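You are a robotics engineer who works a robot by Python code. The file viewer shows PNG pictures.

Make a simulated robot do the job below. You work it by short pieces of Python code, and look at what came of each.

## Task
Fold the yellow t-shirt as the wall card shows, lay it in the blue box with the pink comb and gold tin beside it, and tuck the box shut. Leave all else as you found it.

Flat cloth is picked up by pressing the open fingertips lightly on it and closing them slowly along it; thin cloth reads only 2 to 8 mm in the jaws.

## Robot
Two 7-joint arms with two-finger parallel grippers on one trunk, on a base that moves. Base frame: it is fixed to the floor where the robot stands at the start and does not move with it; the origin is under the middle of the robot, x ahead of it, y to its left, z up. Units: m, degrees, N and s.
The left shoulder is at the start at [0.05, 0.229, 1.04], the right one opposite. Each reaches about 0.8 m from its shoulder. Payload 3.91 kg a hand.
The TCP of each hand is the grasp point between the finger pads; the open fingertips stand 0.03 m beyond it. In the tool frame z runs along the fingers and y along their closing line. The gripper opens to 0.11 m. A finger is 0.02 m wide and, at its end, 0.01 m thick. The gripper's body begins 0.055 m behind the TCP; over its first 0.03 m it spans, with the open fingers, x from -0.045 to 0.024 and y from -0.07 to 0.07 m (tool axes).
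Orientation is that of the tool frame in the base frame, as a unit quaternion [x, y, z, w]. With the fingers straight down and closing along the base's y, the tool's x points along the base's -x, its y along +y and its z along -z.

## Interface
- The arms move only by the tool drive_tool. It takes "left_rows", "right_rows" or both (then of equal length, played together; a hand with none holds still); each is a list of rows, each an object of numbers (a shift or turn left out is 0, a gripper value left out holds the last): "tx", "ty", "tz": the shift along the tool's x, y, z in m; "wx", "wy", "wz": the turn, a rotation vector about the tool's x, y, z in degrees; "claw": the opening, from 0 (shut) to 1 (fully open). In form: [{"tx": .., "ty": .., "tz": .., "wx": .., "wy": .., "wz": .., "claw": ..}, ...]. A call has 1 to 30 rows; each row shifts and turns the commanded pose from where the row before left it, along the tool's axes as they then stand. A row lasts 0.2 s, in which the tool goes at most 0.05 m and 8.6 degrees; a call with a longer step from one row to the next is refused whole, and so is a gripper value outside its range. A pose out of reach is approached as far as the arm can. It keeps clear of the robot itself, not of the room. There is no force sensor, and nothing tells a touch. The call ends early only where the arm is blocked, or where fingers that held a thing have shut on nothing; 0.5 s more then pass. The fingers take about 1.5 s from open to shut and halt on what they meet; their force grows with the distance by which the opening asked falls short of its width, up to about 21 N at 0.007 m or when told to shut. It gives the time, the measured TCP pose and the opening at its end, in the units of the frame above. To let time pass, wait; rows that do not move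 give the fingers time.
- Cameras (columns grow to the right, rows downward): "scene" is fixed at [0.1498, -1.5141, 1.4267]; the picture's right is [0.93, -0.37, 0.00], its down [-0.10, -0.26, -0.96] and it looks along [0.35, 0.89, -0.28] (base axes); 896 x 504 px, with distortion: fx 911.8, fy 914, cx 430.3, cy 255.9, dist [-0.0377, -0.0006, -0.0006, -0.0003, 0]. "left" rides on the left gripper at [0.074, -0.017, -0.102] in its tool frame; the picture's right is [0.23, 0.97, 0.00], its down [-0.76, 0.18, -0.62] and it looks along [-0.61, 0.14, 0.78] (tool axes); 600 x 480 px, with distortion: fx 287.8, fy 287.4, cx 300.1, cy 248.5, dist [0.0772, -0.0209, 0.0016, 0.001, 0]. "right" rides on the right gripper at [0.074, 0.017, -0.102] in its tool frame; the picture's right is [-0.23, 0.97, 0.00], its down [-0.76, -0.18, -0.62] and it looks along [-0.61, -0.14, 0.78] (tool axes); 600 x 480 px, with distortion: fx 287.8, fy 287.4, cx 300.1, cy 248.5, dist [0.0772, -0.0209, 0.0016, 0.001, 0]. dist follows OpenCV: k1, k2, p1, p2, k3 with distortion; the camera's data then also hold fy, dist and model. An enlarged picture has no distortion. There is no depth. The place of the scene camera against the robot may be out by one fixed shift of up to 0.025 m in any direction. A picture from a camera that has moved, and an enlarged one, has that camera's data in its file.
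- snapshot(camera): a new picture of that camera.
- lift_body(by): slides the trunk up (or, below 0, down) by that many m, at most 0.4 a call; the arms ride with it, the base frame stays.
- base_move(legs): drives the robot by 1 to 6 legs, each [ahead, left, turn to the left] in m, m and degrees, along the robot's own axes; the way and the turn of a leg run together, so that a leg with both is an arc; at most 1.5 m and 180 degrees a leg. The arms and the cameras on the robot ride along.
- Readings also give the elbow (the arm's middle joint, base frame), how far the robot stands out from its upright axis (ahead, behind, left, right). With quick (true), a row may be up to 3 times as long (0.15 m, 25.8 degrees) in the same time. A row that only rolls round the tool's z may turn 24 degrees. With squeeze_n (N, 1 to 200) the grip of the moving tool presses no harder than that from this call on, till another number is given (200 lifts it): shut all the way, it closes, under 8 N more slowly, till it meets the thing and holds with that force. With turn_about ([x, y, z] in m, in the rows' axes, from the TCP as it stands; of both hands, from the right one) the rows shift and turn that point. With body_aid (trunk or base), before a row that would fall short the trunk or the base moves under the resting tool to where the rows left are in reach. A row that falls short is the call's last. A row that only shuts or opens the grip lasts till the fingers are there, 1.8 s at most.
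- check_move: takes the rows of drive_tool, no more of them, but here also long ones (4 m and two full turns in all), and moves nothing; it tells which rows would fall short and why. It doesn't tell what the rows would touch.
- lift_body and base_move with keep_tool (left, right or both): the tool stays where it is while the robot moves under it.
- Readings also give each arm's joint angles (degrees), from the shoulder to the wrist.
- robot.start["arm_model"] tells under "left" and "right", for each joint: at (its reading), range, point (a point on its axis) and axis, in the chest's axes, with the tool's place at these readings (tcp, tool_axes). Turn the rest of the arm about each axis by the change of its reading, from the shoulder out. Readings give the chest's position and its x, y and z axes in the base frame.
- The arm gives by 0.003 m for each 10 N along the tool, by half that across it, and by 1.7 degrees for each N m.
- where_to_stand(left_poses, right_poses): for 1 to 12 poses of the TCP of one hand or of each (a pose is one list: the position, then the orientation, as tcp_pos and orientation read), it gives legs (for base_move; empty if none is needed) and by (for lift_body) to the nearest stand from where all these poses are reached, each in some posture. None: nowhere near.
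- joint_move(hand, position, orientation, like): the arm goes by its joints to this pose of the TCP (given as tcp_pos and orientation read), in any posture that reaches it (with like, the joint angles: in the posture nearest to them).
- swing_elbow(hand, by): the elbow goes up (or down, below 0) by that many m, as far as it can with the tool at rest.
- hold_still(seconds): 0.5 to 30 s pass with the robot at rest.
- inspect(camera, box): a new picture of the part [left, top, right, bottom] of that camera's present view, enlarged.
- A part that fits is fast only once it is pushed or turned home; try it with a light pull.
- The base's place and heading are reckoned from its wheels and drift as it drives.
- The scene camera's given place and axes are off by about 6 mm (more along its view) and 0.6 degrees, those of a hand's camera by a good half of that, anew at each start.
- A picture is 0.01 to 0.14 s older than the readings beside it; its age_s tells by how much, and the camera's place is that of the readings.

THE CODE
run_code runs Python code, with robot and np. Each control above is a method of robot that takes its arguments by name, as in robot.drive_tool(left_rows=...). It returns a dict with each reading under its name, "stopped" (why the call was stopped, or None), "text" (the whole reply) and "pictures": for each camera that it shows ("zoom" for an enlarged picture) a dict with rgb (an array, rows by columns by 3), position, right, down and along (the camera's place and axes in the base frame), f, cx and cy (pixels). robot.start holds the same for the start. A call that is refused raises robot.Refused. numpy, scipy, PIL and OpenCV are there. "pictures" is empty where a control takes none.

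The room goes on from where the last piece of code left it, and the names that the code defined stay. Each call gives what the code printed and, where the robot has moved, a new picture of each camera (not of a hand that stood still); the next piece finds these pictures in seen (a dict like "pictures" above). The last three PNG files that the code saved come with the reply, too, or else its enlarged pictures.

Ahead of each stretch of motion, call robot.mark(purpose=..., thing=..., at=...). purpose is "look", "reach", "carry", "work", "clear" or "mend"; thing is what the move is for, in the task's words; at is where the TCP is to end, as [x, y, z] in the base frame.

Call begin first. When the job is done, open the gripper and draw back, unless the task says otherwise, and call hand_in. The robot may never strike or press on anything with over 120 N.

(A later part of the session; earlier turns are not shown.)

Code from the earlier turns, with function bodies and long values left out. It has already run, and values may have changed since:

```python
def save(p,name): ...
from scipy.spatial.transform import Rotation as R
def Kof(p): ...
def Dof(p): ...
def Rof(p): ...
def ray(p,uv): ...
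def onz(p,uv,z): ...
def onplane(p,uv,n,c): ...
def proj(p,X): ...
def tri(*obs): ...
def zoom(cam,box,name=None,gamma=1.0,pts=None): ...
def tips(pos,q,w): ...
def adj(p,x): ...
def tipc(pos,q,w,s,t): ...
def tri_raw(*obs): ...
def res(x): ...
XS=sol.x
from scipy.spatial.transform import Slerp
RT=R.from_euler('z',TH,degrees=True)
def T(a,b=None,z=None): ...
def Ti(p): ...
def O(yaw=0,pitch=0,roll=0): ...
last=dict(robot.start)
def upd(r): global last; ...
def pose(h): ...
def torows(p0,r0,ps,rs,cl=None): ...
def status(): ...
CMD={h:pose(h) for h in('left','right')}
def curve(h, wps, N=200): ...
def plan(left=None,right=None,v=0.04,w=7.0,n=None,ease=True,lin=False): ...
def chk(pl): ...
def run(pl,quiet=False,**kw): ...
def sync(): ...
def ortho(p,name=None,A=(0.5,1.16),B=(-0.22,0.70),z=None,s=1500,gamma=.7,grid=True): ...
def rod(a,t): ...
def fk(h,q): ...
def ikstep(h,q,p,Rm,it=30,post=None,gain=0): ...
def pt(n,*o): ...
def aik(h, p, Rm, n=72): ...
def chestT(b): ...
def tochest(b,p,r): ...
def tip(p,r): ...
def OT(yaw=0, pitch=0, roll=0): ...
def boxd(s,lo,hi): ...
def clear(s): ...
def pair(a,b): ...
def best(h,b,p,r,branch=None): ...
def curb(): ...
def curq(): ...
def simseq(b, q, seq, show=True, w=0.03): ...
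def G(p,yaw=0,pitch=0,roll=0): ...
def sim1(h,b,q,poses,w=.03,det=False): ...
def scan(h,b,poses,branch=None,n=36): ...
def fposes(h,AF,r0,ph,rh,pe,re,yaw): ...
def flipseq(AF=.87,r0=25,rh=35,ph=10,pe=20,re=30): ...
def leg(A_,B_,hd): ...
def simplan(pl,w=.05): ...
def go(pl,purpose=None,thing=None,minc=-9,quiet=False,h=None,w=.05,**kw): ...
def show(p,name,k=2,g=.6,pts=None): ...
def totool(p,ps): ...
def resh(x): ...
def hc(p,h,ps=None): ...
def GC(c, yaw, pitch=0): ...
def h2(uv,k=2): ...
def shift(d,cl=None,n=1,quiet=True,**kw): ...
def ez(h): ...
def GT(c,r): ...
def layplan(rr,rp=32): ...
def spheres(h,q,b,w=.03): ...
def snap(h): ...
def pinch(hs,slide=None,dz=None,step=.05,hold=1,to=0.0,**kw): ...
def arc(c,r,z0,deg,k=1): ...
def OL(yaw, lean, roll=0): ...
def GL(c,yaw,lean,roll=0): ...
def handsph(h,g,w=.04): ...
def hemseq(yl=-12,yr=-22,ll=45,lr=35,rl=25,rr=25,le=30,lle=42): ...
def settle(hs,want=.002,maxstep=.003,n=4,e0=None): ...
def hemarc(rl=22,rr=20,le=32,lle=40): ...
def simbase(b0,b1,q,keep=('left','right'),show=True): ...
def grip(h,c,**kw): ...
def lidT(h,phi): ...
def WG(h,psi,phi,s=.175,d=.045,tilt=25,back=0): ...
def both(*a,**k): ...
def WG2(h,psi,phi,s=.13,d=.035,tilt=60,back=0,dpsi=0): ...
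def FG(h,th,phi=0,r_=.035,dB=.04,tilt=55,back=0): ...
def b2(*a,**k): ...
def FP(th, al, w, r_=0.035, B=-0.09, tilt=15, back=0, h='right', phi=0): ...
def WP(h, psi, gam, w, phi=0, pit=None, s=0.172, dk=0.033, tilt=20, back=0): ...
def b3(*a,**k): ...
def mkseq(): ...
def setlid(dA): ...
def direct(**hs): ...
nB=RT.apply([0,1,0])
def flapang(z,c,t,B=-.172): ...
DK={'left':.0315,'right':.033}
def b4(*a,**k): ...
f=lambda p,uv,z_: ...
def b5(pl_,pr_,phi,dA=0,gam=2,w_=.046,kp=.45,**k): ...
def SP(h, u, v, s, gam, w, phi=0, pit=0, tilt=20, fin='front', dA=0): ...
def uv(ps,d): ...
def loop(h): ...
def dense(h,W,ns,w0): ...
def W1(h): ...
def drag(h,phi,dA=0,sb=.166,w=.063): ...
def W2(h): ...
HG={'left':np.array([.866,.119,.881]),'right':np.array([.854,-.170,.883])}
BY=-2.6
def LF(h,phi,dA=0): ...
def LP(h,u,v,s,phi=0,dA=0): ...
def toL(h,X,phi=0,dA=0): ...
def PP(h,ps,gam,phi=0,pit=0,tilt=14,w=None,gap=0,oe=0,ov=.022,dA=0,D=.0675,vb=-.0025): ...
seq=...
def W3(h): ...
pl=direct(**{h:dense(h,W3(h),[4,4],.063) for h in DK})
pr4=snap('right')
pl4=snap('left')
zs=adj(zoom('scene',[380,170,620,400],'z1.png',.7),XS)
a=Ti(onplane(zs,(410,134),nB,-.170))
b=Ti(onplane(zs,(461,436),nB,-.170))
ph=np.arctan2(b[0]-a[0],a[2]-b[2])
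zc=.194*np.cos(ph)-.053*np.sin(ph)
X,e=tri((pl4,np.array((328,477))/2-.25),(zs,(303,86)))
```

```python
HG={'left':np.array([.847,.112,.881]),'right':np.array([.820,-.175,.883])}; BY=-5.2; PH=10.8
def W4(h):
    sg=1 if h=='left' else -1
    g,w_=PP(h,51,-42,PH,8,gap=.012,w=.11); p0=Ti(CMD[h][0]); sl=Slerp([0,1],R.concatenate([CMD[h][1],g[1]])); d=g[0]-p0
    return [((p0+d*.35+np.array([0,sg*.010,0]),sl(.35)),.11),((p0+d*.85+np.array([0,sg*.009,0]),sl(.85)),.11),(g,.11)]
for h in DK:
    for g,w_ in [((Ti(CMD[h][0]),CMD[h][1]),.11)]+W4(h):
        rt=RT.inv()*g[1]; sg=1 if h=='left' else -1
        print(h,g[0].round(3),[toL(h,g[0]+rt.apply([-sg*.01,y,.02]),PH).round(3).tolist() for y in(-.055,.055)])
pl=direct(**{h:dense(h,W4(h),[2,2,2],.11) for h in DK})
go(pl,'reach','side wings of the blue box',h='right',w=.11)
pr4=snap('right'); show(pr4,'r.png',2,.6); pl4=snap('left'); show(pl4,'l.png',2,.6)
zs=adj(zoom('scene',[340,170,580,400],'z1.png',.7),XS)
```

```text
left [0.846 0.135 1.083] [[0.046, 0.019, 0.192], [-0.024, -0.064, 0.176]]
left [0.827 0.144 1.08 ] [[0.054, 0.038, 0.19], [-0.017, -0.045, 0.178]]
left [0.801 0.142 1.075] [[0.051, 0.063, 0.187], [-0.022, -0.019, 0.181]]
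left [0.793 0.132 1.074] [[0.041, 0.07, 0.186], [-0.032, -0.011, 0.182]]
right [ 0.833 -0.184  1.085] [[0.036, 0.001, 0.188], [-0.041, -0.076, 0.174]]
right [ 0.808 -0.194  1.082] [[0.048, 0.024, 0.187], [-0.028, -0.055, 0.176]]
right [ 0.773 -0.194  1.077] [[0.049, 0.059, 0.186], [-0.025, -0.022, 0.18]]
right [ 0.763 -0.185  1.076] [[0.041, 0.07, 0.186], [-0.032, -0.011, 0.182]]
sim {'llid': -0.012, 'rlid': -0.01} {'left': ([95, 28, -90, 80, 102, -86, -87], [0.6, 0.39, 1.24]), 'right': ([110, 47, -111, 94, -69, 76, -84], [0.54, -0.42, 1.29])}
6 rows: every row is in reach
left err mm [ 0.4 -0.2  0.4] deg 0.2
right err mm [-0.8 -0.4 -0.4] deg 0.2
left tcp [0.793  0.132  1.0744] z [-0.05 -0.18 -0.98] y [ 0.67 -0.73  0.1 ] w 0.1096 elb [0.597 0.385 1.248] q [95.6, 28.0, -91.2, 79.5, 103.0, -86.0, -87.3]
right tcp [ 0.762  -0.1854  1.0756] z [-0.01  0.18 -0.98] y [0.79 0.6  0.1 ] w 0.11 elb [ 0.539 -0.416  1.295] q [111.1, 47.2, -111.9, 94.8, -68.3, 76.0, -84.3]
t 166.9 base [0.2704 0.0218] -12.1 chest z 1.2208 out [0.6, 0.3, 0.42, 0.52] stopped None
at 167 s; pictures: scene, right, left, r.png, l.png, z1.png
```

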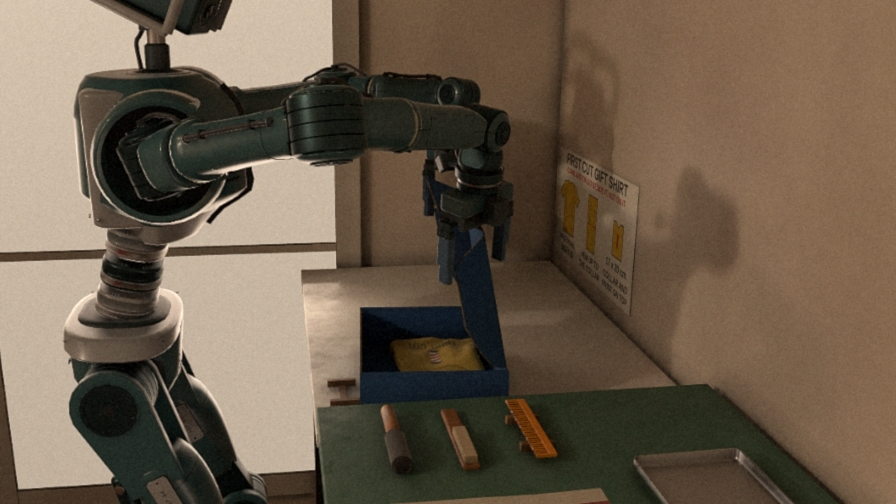

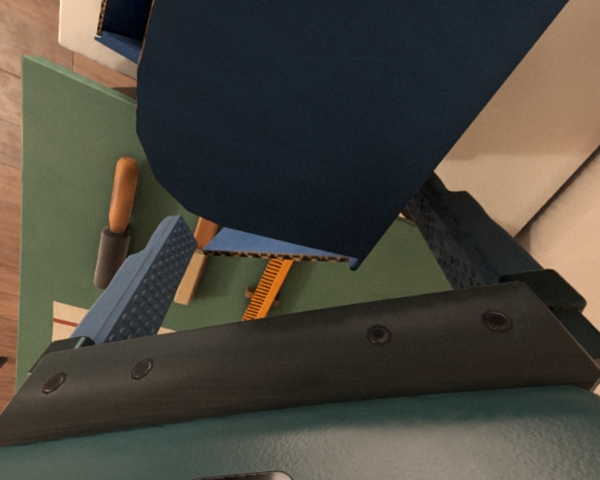

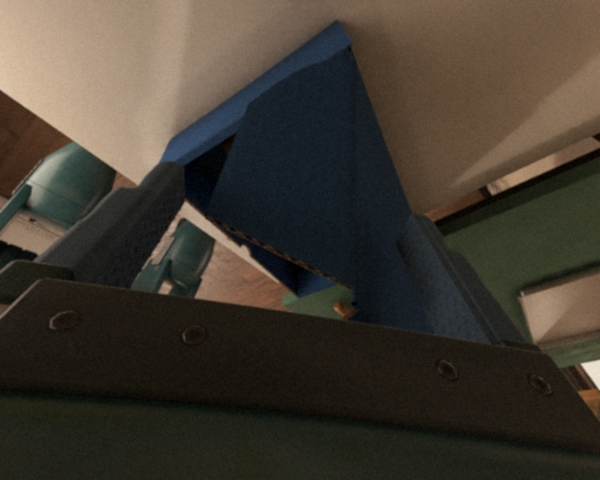

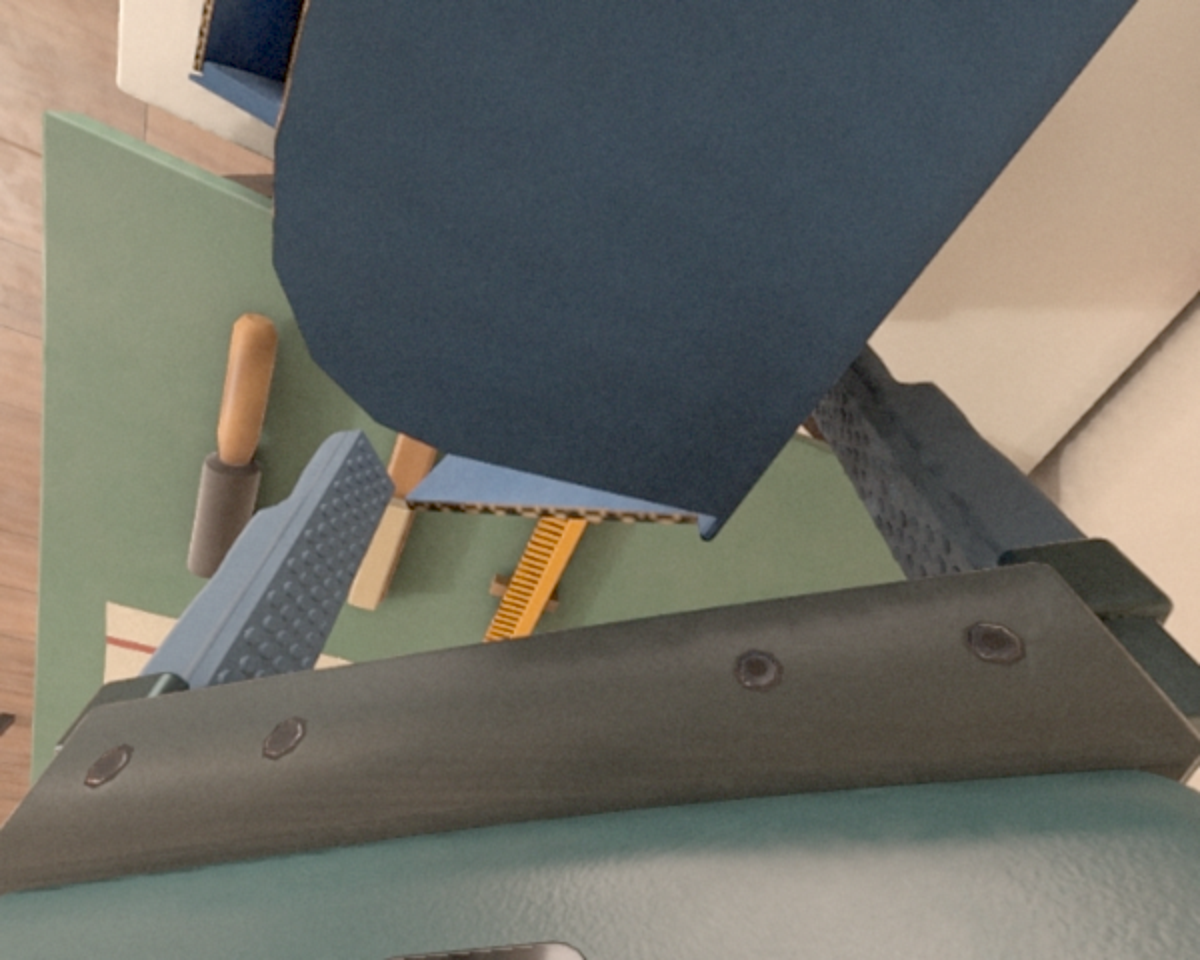

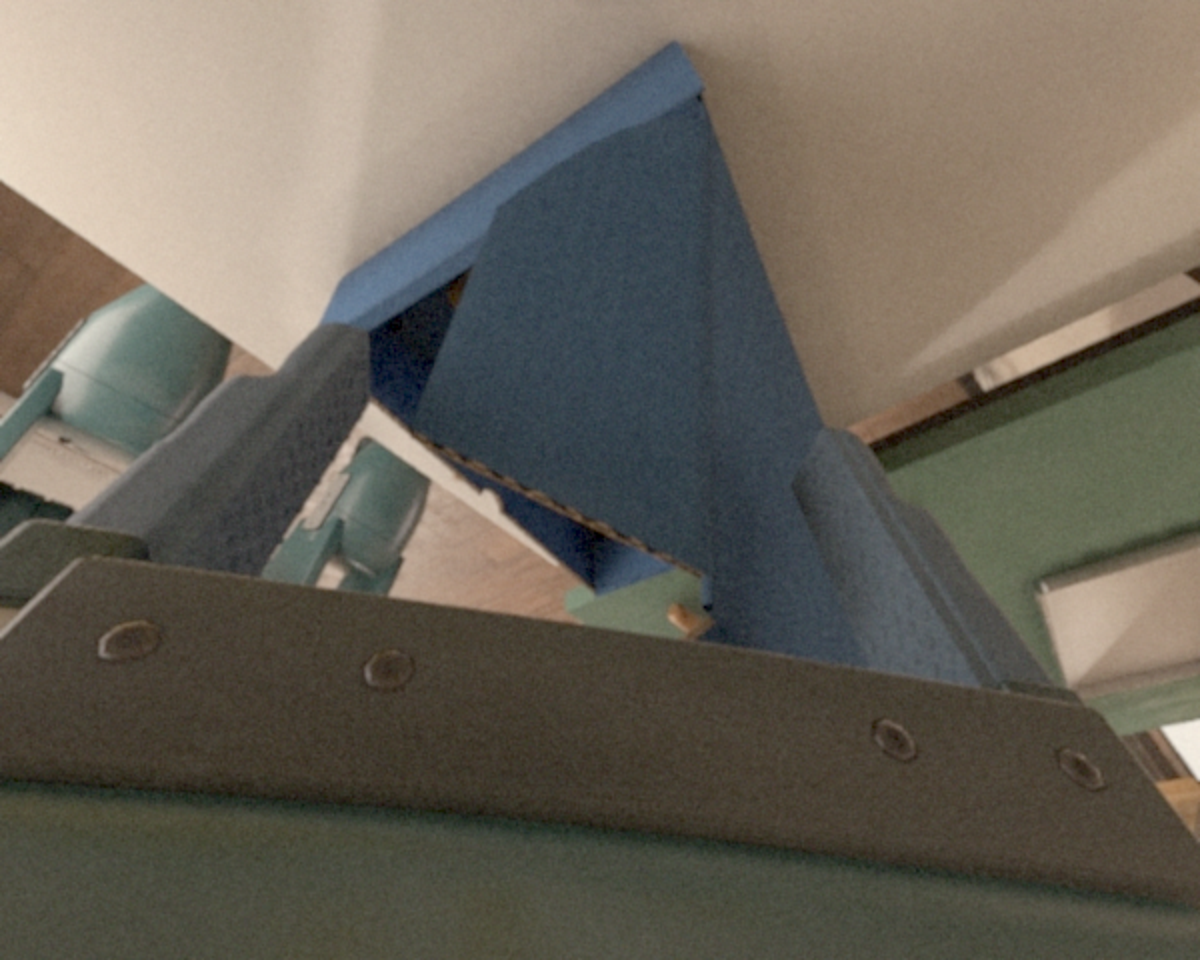

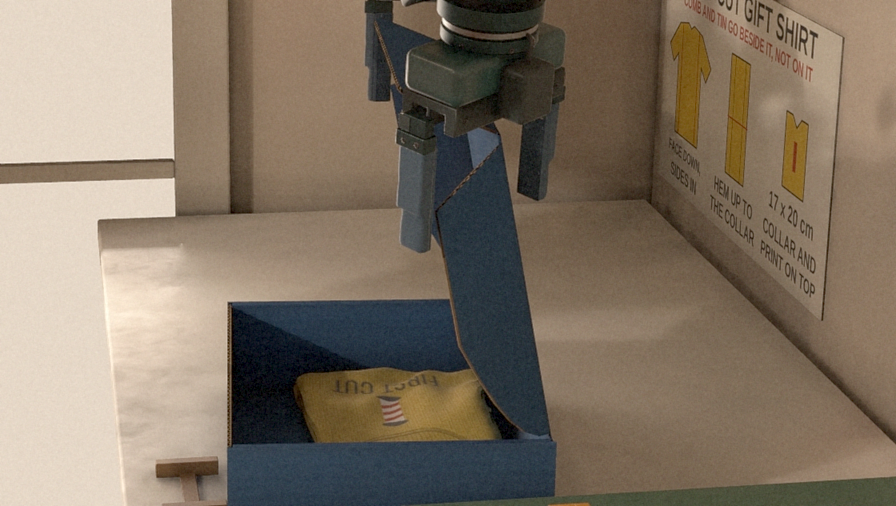

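```python
def tool(h,X): p,r=pose(h); return r.inv().apply(T(*X)-p)
zc=.194*np.cos(np.radians(PH))-.053*np.sin(np.radians(PH))
for h,p_,c,k in (('right',pr4,(409,503),(710,538)),('left',pl4,(413,431),(708,608))):
    for dz in(-.003,0,.003):
        X=f(p_,c,HG[h][2]+zc+dz); print(h,'corner',X,'tool',tool(h,X).round(4),'lid',toL(h,X,PH).round(4))
    X=f(p_,k,HG[h][2]+.221*np.cos(np.radians(PH))); print('   crease top',X,toL(h,X,PH).round(4))
print('R front outer',f(pr4,(189,78),.883),toL('right',f(pr4,(189,78),.883)).round(4))
print('L back outer',f(pl4,(704,88),.879),toL('left',f(pl4,(704,88),.879)).round(4))
```

```text
right corner [ 0.728  -0.2129  1.0606] tool [-0.0029 -0.0451  0.01  ] lid [0.0461 0.0533 0.191 ]
right corner [ 0.7282 -0.211   1.0636] tool [-0.0011 -0.0434  0.0074] lid [0.0442 0.0528 0.1939]
right corner [ 0.7284 -0.2091  1.0666] tool [ 0.0007 -0.0418  0.0048] lid [0.0423 0.0522 0.1969]
   crease top [ 0.7823 -0.1749  1.1001] [ 0.0033 -0.0038  0.2203]
left corner [0.7618 0.1569 1.0586] tool [-0.0043 -0.0408  0.0126] lid [0.037  0.0541 0.1911]
left corner [0.7642 0.1585 1.0616] tool [-0.0019 -0.0401  0.0092] lid [0.0388 0.0513 0.1936]
left corner [0.7665 0.16   1.0646] tool [ 0.0003 -0.0393  0.0059] lid [0.0405 0.0486 0.1962]
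   crease top [0.8034 0.1082 1.0981] [-0.0077  0.0016  0.2213]
R front outer [ 0.5886 -0.1646  0.883 ] [0.0106 0.2314 0.    ]
L back outer [0.851  0.1183 0.879 ] [ 0.0066 -0.0034 -0.002 ]
at 167 s; pictures: none, as the robot has not moved
```

```python
HG['right']=HG['right']+np.array([.001,-.001,0]); HG['left']=HG['left']+np.array([.0,-.001,0])
W={h:[PP(h,51.5,-42,PH,8,oe=.001)] for h in DK}
pl=direct(**{h:([W[h][0][0]]*4,[(W[h][0][1]+d)/.11 for d in (.010,.002,-.005)]+[None]) for h in DK})
go(pl,'work','side wings of the blue box',h='right',w=.09,squeeze_n=6,quiet=True)
print(last['left_gripper_width'],last['right_gripper_width'],W['left'][0][1])
pr4=snap('right'); show(pr4,'r.png',2,.6); pl4=snap('left'); show(pl4,'l.png',2,.6)
```

```text
sim {'llid': 0.014, 'rlid': 0.039} {'left': ([96, 28, -91, 80, 103, -86, -87], [0.6, 0.38, 1.25]), 'right': ([111, 46, -112, 94, -68, 76, -84], [0.54, -0.41, 1.3])}
4 rows: every row is in reach
left err mm [ 0.3  0.3 -0. ] deg 0.2
right err mm [-0.  -0.3 -0.5] deg 0.2
0.0864 0.0896 0.09016970527291632
at 169 s; pictures: scene, right, left, r.png, l.png
```

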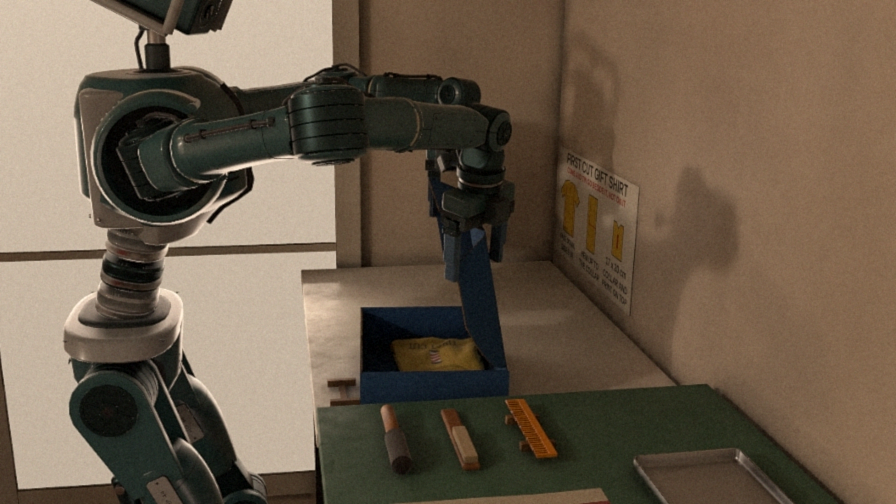

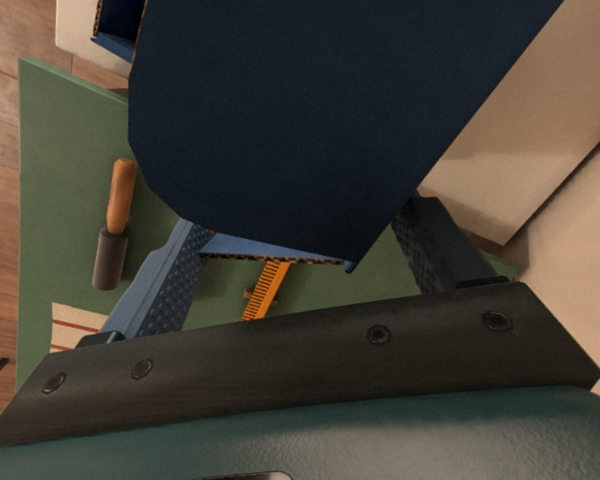

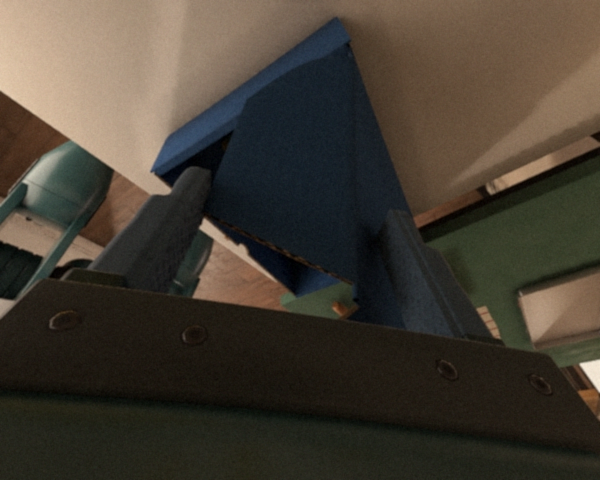

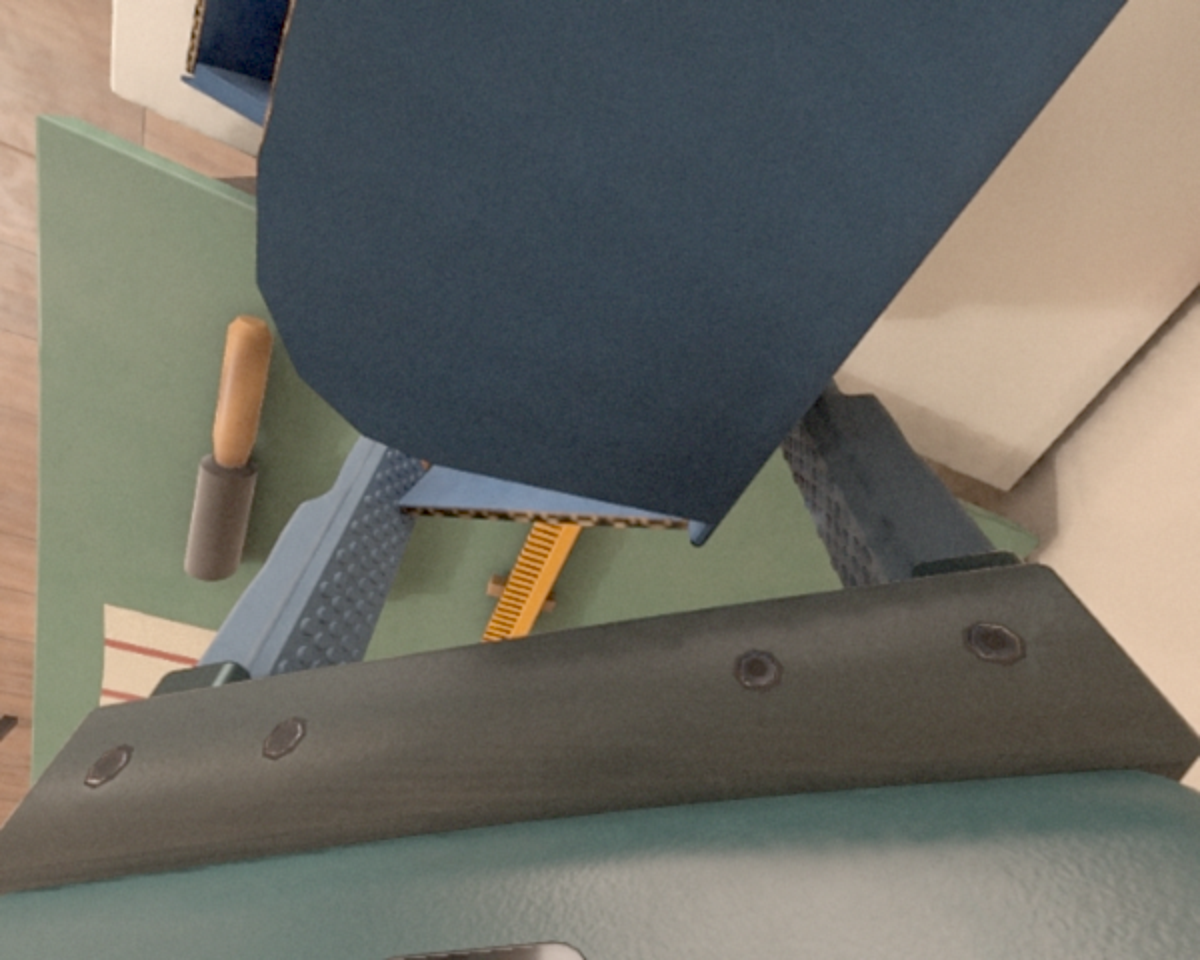

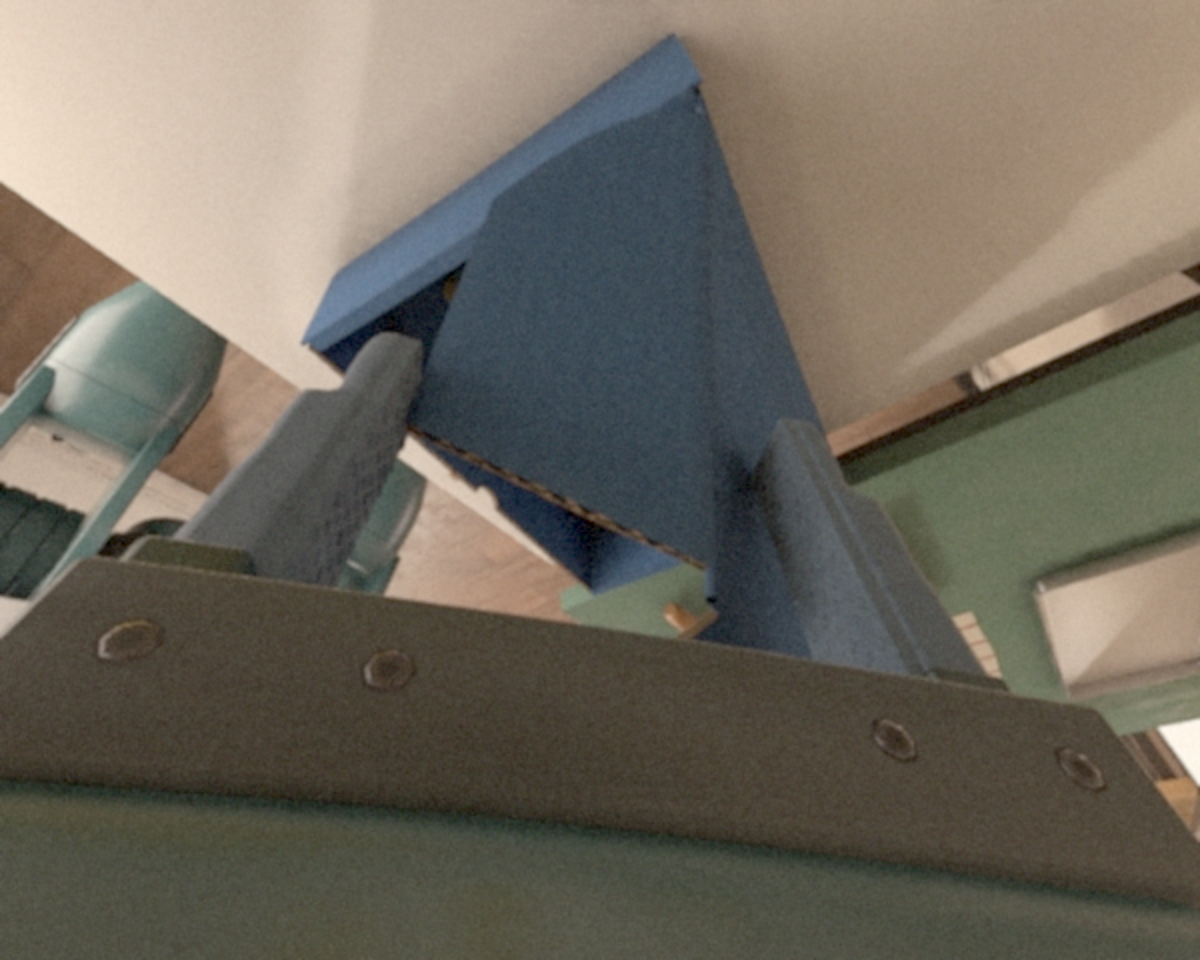

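```python
z1=zoom('left',[150,140,290,270],'z1.png',.4)
z2=zoom('right',[130,200,270,330],'z2.png',.6)
for h,p_,c in (('right',pr4,(400,510)),('left',pl4,(407,428))):
    p,r=pose(h); n=r.apply([0,1,0]); w_=last[h+'_gripper_width']
    X=onplane(p_,np.array(c)/2-.25,n,n@p-w_/2); print(h,r.inv().apply(X-p).round(4),toL(h,Ti(X),PH).round(4))
    print('  pad corners',[(proj(p_,p+r.apply([x,-w_/2,z_]))[0]*2+.5).round().tolist() for x in(-.01,.01) for z_ in(.03,0)])
```

```text
right [-0.0006 -0.0448  0.0047] [0.0424 0.0523 0.1967]
  pad corners [[440.0, 478.0], [412.0, 552.0], [409.0, 417.0], [373.0, 488.0]]
left [-0.0075 -0.0432  0.0181] [0.0331 0.0587 0.1866]
  pad corners [[419.0, 411.0], [384.0, 483.0], [422.0, 337.0], [385.0, 402.0]]
at 169 s; pictures: z1.png, z2.png
```

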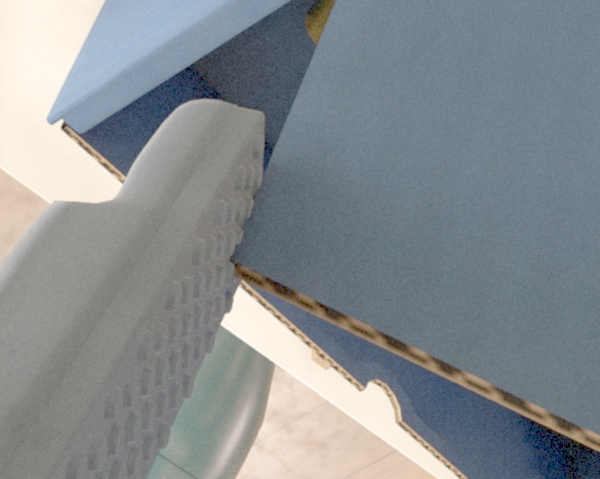

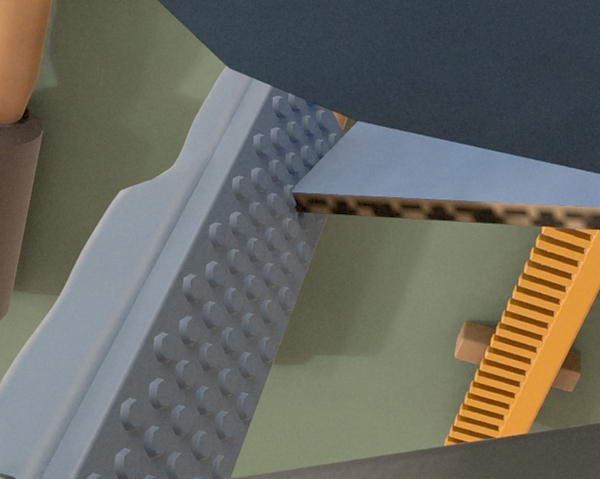

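```python
OFF={'left':-.009,'right':-.006}; PSE={'left':97,'right':101}
def rowsPP(h,L,w0):
    gs=[];cl=[];lw=w0
    for k in L:
        k=dict(k); dz=k.pop('dz',0); g,w_=PP(h,oe=.001,**k); gs.append((g[0]+np.array([0,0,dz]),g[1])); ww=w_+OFF[h]
        if abs(ww-lw)>=.003: cl.append(ww/.11); lw=ww
        else: cl.append(None)
    LW[h]=lw; return gs,cl
LW={'left':.0852,'right':.0852}
us=[.04,.14,.28,.43,.58,.73,.86,.96,1]
pl=direct(**{h:rowsPP(h,[dict(ps=51.5+(PSE[h]-51.5)*u,gam=-42+13*u,phi=PH+1.2*u,pit=8+u,dz=-.001*u,dA=.002*u) for u in us],LW[h]) for h in DK})
print([r.get('claw') for r in pl['left'][0]])
go(pl,'work','side wings of the blue box',h='right',w=.09)
pr4=snap('right'); show(pr4,'r.png',2,.6); pl4=snap('left'); show(pl4,'l.png',2,.6)
zs=adj(zoom('scene',[340,170,580,400],'z1.png',.7),XS)
```

```text
[0.745906703929709, None, 0.778776913749874, None, None, None, None, 0.7401355221475389, None]
sim {'llid': 0.014, 'rlid': 0.04} {'left': ([96, 26, -92, 85, 101, -80, -67], [0.6, 0.37, 1.25]), 'right': ([112, 43, -112, 99, -70, 69, -64], [0.55, -0.4, 1.3])}
9 rows: every row is in reach
left err mm [2.3 3.2 1.1] deg 1.3
right err mm [-1.7 -3.  -0.2] deg 0.4
left tcp [0.781  0.0914 1.071 ] z [ 0.03 -0.2  -0.98] y [ 0.83 -0.55  0.14] w 0.0844 elb [0.601 0.375 1.247] q [95.3, 25.9, -91.2, 84.9, 99.5, -80.8, -66.3]
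right tcp [ 0.757  -0.1395  1.0718] z [ 0.06  0.21 -0.98] y [0.9  0.41 0.14] w 0.0892 elb [ 0.549 -0.403  1.299] q [111.0, 43.9, -111.6, 99.5, -71.3, 69.4, -63.7]
t 171.5 base [0.2703 0.0217] -12.1 chest z 1.2208 out [0.57, 0.3, 0.41, 0.5] stopped None
at 171 s; pictures: scene, right, left, r.png, l.png, z1.png
```

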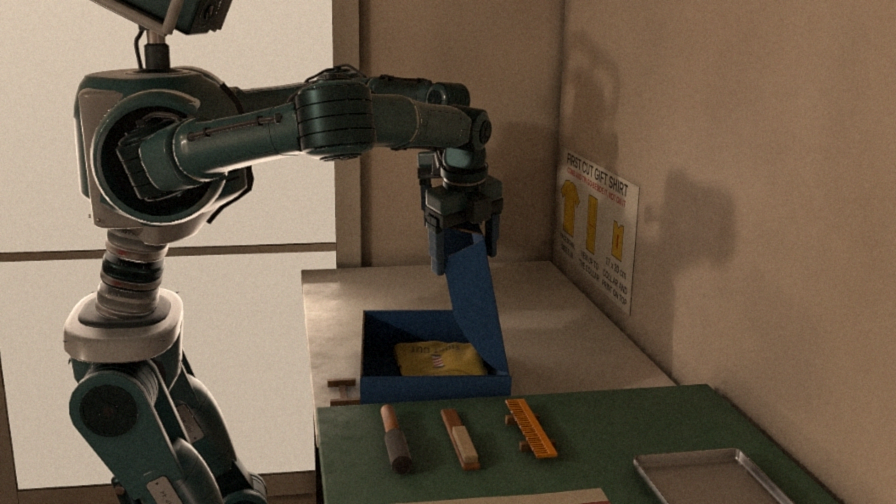

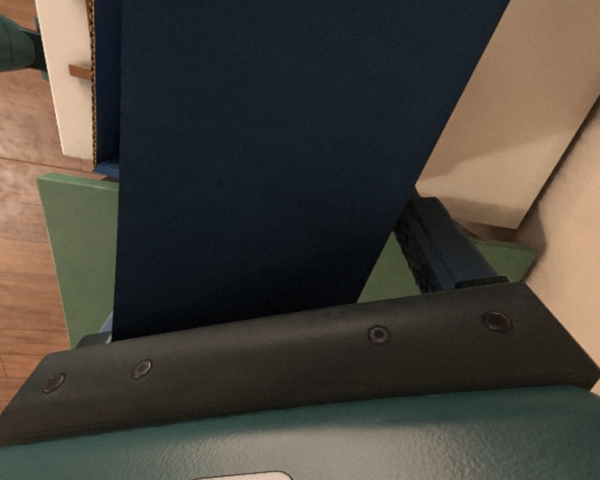

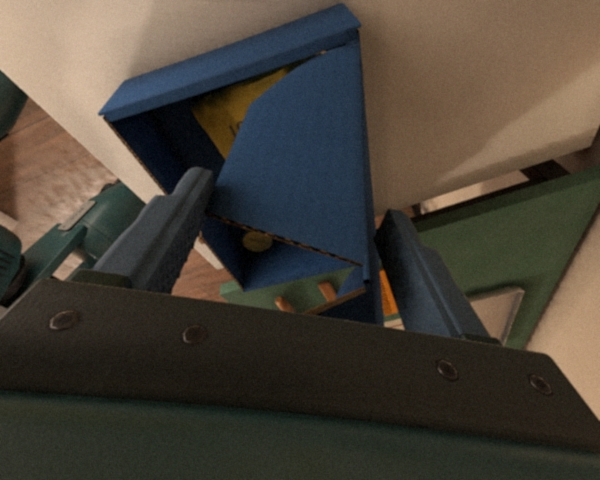

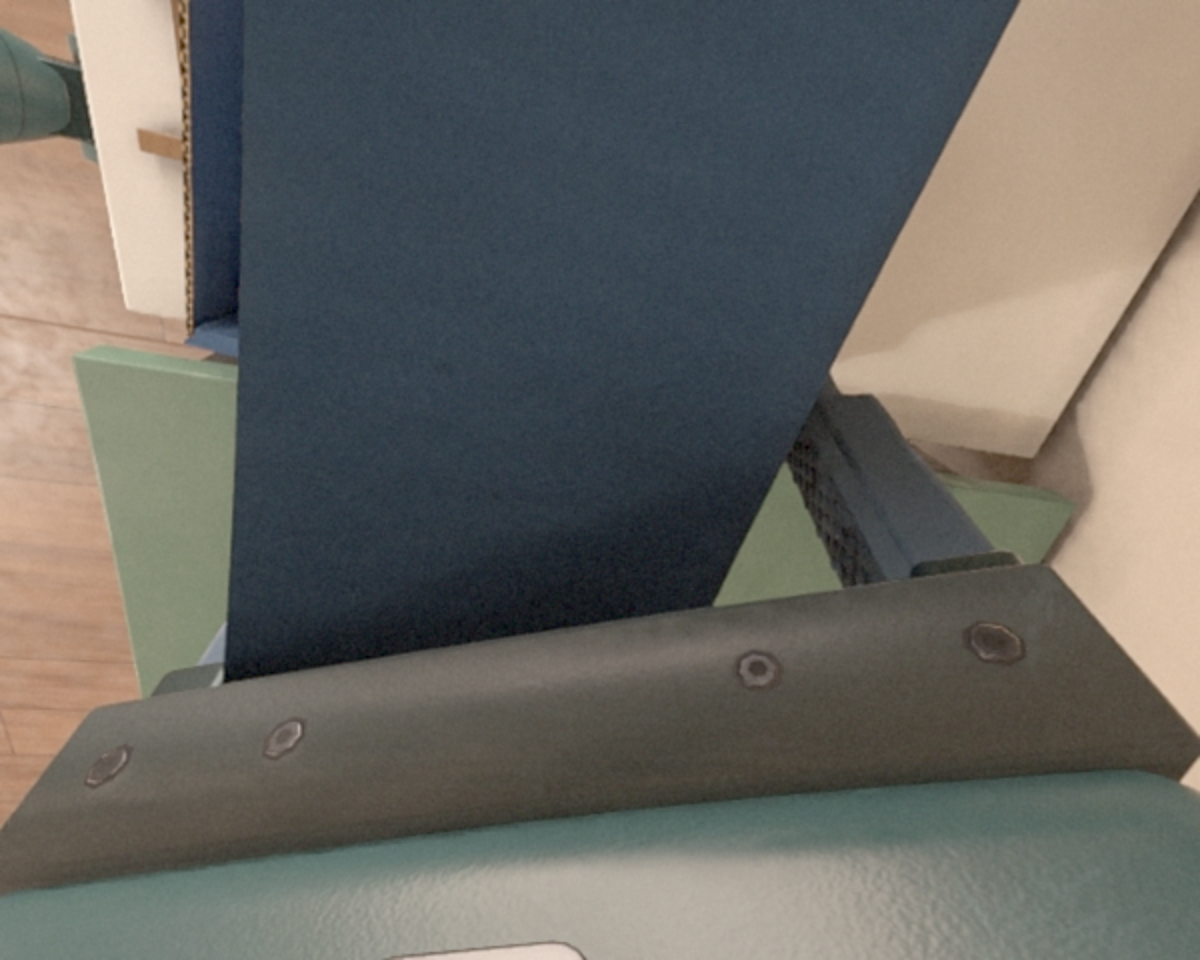

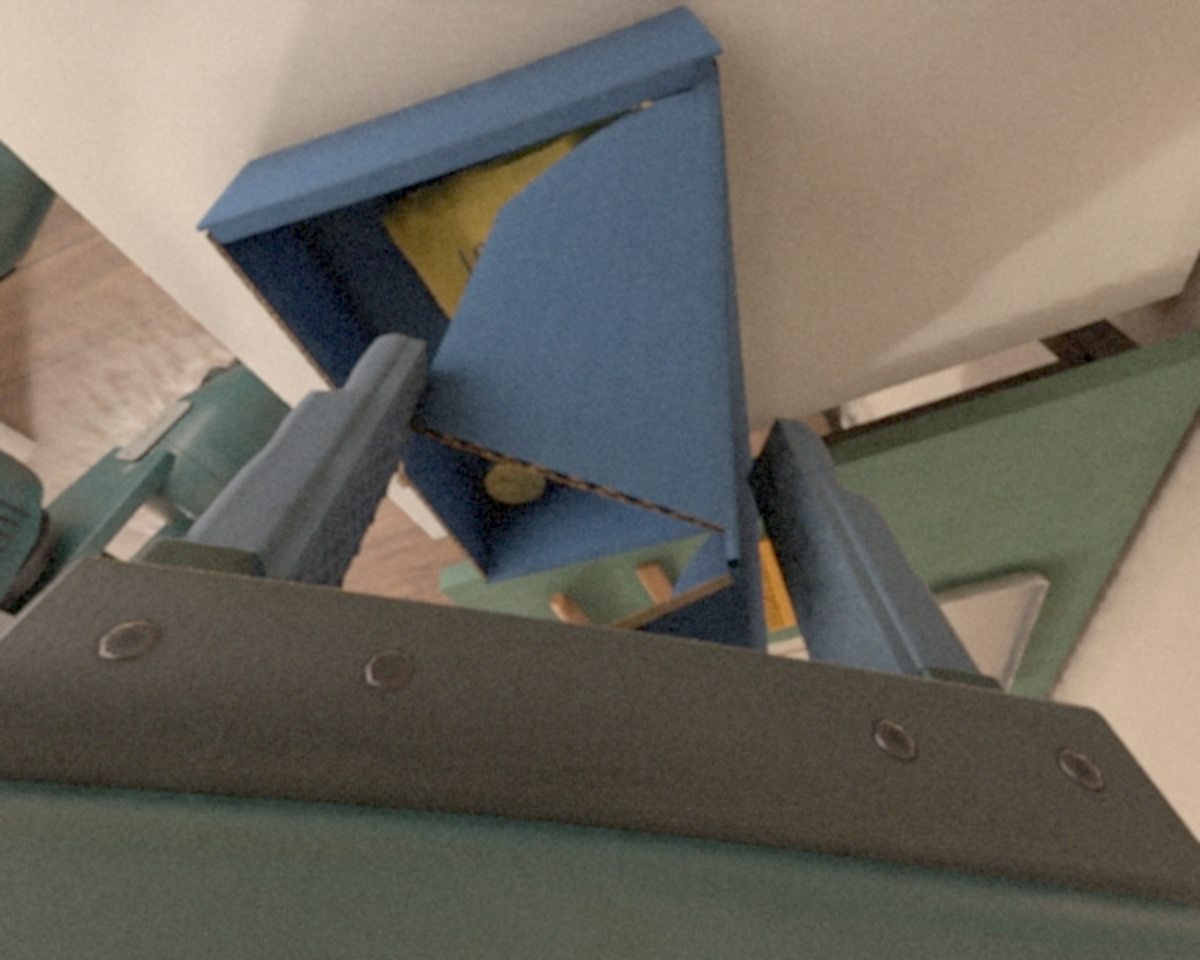

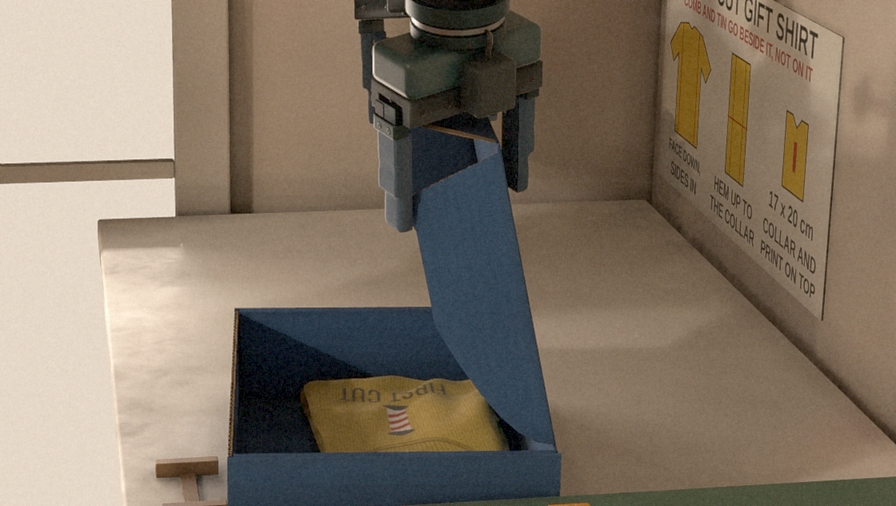

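```python
P12=12.0; c12,s12=np.cos(np.radians(P12)),np.sin(np.radians(P12))
print('L back outer',f(pl4,(721,50),.879),'front outer',f(pl4,(198,228),.879),'inner front',f(pl4,(222,243),.879),'inner back',f(pl4,(712,80),.879),'FR',f(pl4,(487,581),.879))
print('L corner',f(pl4,(413,425),.881+.194*c12-.067*s12),'low',f(pl4,(499,213),.881+.093*c12-.067*s12),'crease top',f(pl4,(724,529),.881+.216*c12))
print('R front outer',f(pr4,(186,343),.883),'front wall',f(pr4,(183,20),.883),'table corner',f(pr4,(127,308),.805),'table back',f(pr4,(1033,457),.805),'green',f(pr4,(75,358),.865),f(pr4,(1075,508),.865))
a=Ti(onplane(zs,(498,141),nB,-.19)); b=Ti(onplane(zs,(554,447),nB,-.19)); ph=np.arctan2(b[0]-a[0],a[2]-b[2]); print(a.round(4),b.round(4),'phi',np.degrees(ph))
for nm,uv_ in [('FL',(234,309)),('FR',(227,457)),('BR',(560,454))]: print(nm,Ti(onz(zs,uv_,.881)).round(4))
for h in DK:
    p,r=pose(h); w_=last[h+'_gripper_width']; print(h,'pad',Ti(p+r.apply([-.004,-w_/2,.008])).round(4))
z1=zoom('left',[150,140,290,270],'z1.png',.4)
```

```text
L back outer [0.8544 0.0977 0.879 ] front outer [0.6258 0.1188 0.879 ] inner front [0.6296 0.1104 0.879 ] inner back [0.8494 0.0898 0.879 ] FR [ 0.5988 -0.1858  0.879 ]
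L corner [0.7481 0.1116 1.0568] low [0.7648 0.1069 0.958 ] crease top [0.8042 0.0926 1.0923]
R front outer [ 0.5874 -0.181   0.883 ] front wall [ 0.6017 -0.056   0.883 ] table corner [ 0.5208 -0.1907  0.805 ] table back [ 1.1342 -0.1911  0.805 ] green [ 0.529  -0.2035  0.865 ] [ 1.1213 -0.2047  0.865 ]
[ 0.7761 -0.19    1.0976] [ 0.8211 -0.19    0.8757] phi 11.467631608945695
FL [0.6262 0.1131 0.881 ]
FR [ 0.5937 -0.1855  0.881 ]
BR [ 0.8191 -0.2141  0.881 ]
left pad [0.7441 0.1096 1.0581]
right pad [ 0.7189 -0.1594  1.0569]
at 171 s; pictures: z1.png
```

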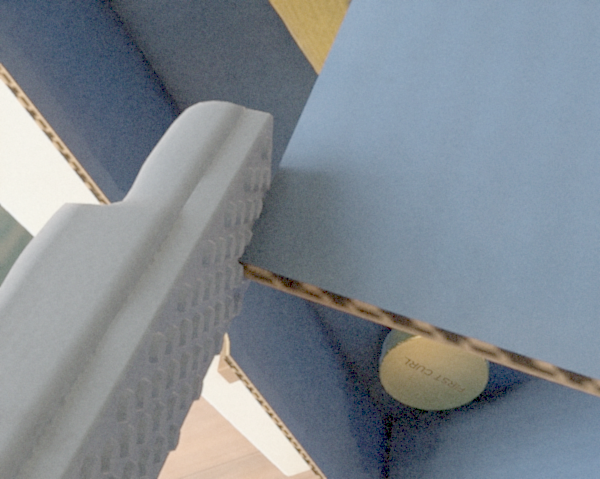

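```python
HG={'left':np.array([.8505,.0895,.881]),'right':np.array([.8195,-.196,.883])}; BY=-6.1; PH=11.7
ST={}
for h in DK:
    sg=1 if h=='left' else -1; p,r=pose(h); w_=last[h+'_gripper_width']; Rl,o=LF(h,PH); rt=RT.inv()*r
    C=Ti(p)+rt.apply([-.005 if h=='left' else -.003,-w_/2,.008]); Kb=Ti(p)+rt.apply([-sg*.009,w_/2,.028])
    pm=Ti((p+CMD[h][0])/2); rm=RT.inv()*Slerp([0,1],R.concatenate([r,CMD[h][1]]))(.5)
    ST[h]=dict(p=Rl.inv().apply(pm-o),r=Rl.inv()*rm,C=Rl.inv().apply(C-o),K=Rl.inv().apply(Kb-o),w=w_)
    c=toL(h,C,PH); print(h,'C',c.round(4),'psi',np.degrees(np.arctan2(c[1],c[0])).round(1),'K',toL(h,Kb,PH).round(4)); ST[h]['psi']=np.degrees(np.arctan2(c[1],c[0]))
H0={h:HG[h].copy() for h in HG}; BY0=BY; MID0=(H0['left']+H0['right'])/2
def frame(dA,dB,dy):
    Rz=R.from_euler('z',dy,degrees=True); return {h:MID0+np.array([dA,dB,0])+Rz.apply(H0[h]-MID0) for h in H0},BY0+dy
def QP(h,ps,phi,dA=0,dB=0,dy=0,spin=0,dz=0):
    sg=1 if h=='left' else -1; S=ST[h]; Cn=R.from_euler('z',sg*(ps-S['psi']),degrees=True).apply(S['C'])
    y0=S['r'].apply([0,1,0]); d0=S['K']-S['C']; d1=S['K']-Cn
    dw=brentq(lambda x: np.linalg.norm(d0+x*y0)-np.linalg.norm(d1),-.04,.04); a=d0+dw*y0
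    Rq=R.align_vectors([d1],[a])[0]; Rq=R.from_rotvec(np.radians(-sg*spin)*d1/np.linalg.norm(d1))*Rq
    pl_=S['K']+Rq.apply(S['p']-S['K']-dw/2*y0); rl=Rq*S['r']
    Hh,by=frame(dA,dB,dy); Rl=R.from_euler('z',by,degrees=True)*R.from_euler('y',-phi,degrees=True)
    return (Hh[h]+Rl.apply(pl_)+np.array([0,0,dz]),RT*Rl*rl),S['w']+dw
from scipy.optimize import brentq
for h in DK:
    for sp in (0,10):
        g,w_=QP(h,97,PH,spin=sp); rt=RT.inv()*g[1]; print(h,sp,g[0].round(4),round(w_,4),'z',rt.apply([0,0,1]).round(2),'y',rt.apply([0,1,0]).round(2))
seq=[('a',{h:QP(h,97,24,.012,.025,4.5,4)[0] for h in DK}),('b',{h:QP(h,97,40,.028,.026,5,8)[0] for h in DK}),('c',{h:QP(h,97,54,.038,.026,5,10)[0] for h in DK})]
_=simseq(curb(),curq(),seq,w=.09)
```

```text
left C [0.0078 0.0703 0.1955] psi 83.7 K [-0.0382  0.      0.1733]
right C [-0.0265  0.0669  0.1917] psi 111.6 K [-0.0855 -0.0014  0.1727]
left 0 [0.7772 0.0818 1.0706] 0.0766 z [ 0.08 -0.19 -0.98] y [ 0.9  -0.4   0.15]
left 10 [0.7783 0.0841 1.0691] 0.0766 z [ 0.   -0.34 -0.94] y [ 0.92 -0.36  0.13]
right 0 [ 0.7555 -0.1463  1.0715] 0.1049 z [ 0.02  0.21 -0.98] y [0.85 0.51 0.13]
right 10 [ 0.7573 -0.1486  1.0704] 0.1049 z [-0.09  0.34 -0.94] y [0.86 0.49 0.1 ]
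a {'llid': 0.041} {}
     left [ 95  37 -95 109  82 -68 -37] elb [0.57 0.43 1.24]
     right [ 110   47 -112  109  -80   61  -68] elb [ 0.54 -0.42  1.29]
b {} {}
     left [  89   44 -100  124   53  -60  -21] elb [0.55 0.45 1.21]
     right [ 107   54 -118  124 -107   49  -54] elb [ 0.52 -0.44  1.27]
c {'lbox': 0.029, 'rbox': 0.04} {}
     left [  78   46 -104  130   20  -59  -10] elb [0.54 0.46 1.17]
     right [  97   57 -120  132 -142   47  -35] elb [ 0.51 -0.45  1.23]
at 171 s; pictures: none, as the robot has not moved
```

```python
PT={'left':99.5,'right':100}
def rowsQ(h,L):
    gs=[];cl=[];lw=LW[h]
    for k in L:
        g,w_=QP(h,**k); gs.append(g); ww=w_-.0055
        if abs(ww-lw)>=.003: cl.append(ww/.11); lw=ww
        else: cl.append(None)
    LW[h]=lw; return gs,cl
us=[.04,.13,.25,.38,.51,.64,.77,.88,.96,1]
LW={'left':.0814,'right':.0835}
pl=direct(**{h:rowsQ(h,[dict(ps=ST[h]['psi']+(PT[h]-ST[h]['psi'])*min(1,u*1.25),phi=PH+(23-PH)*u**1.5,dA=.010*u,dB=.025*u,dy=4.5*u,spin=4*u,dz=-.0007*u) for u in us]) for h in DK})
print([[r.get('claw') for r in pl[h][0]] for h in DK])
go(pl,'mend','blue box and its side wings',h='right',w=.09)
pr4=snap('right'); show(pr4,'r.png',2,.6); pl4=snap('left'); show(pl4,'l.png',2,.6)
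zs=adj(zoom('scene',[340,170,580,400],'z1.png',.7),XS)
```

```text
[[None, 0.7041629079510667, None, None, 0.6643333624821791, None, 0.6359193413587219, None, None, None], [None, None, 0.7977155519921934, None, 0.8350898229061786, None, 0.8715015567261909, None, None, None]]
sim {'llid': 0.025, 'rlid': 0.046} {'left': ([95, 37, -95, 109, 83, -69, -35], [0.57, 0.43, 1.24]), 'right': ([110, 47, -112, 109, -80, 61, -67], [0.54, -0.42, 1.29])}
10 rows: every row is in reach
left err mm [-0.2 -0.5  0.9] deg 0.3
right err mm [-0.8 -0.5  0.3] deg 0.7
left tcp [0.7412 0.1017 1.0526] z [ 0.27 -0.25 -0.93] y [ 0.9  -0.28  0.34] w 0.0764 elb [0.574 0.426 1.246] q [96.0, 36.7, -95.7, 108.8, 83.1, -67.6, -35.1]
right tcp [ 0.7377 -0.1259  1.0538] z [ 0.16  0.26 -0.95] y [0.79 0.55 0.29] w 0.0984 elb [ 0.538 -0.418  1.291] q [110.3, 47.5, -113.0, 109.5, -80.0, 60.5, -66.5]
t 174.0 base [0.2704 0.0217] -12.1 chest z 1.221 out [0.53, 0.3, 0.46, 0.51] stopped None
at 174 s; pictures: scene, right, left, r.png, l.png, z1.png
```

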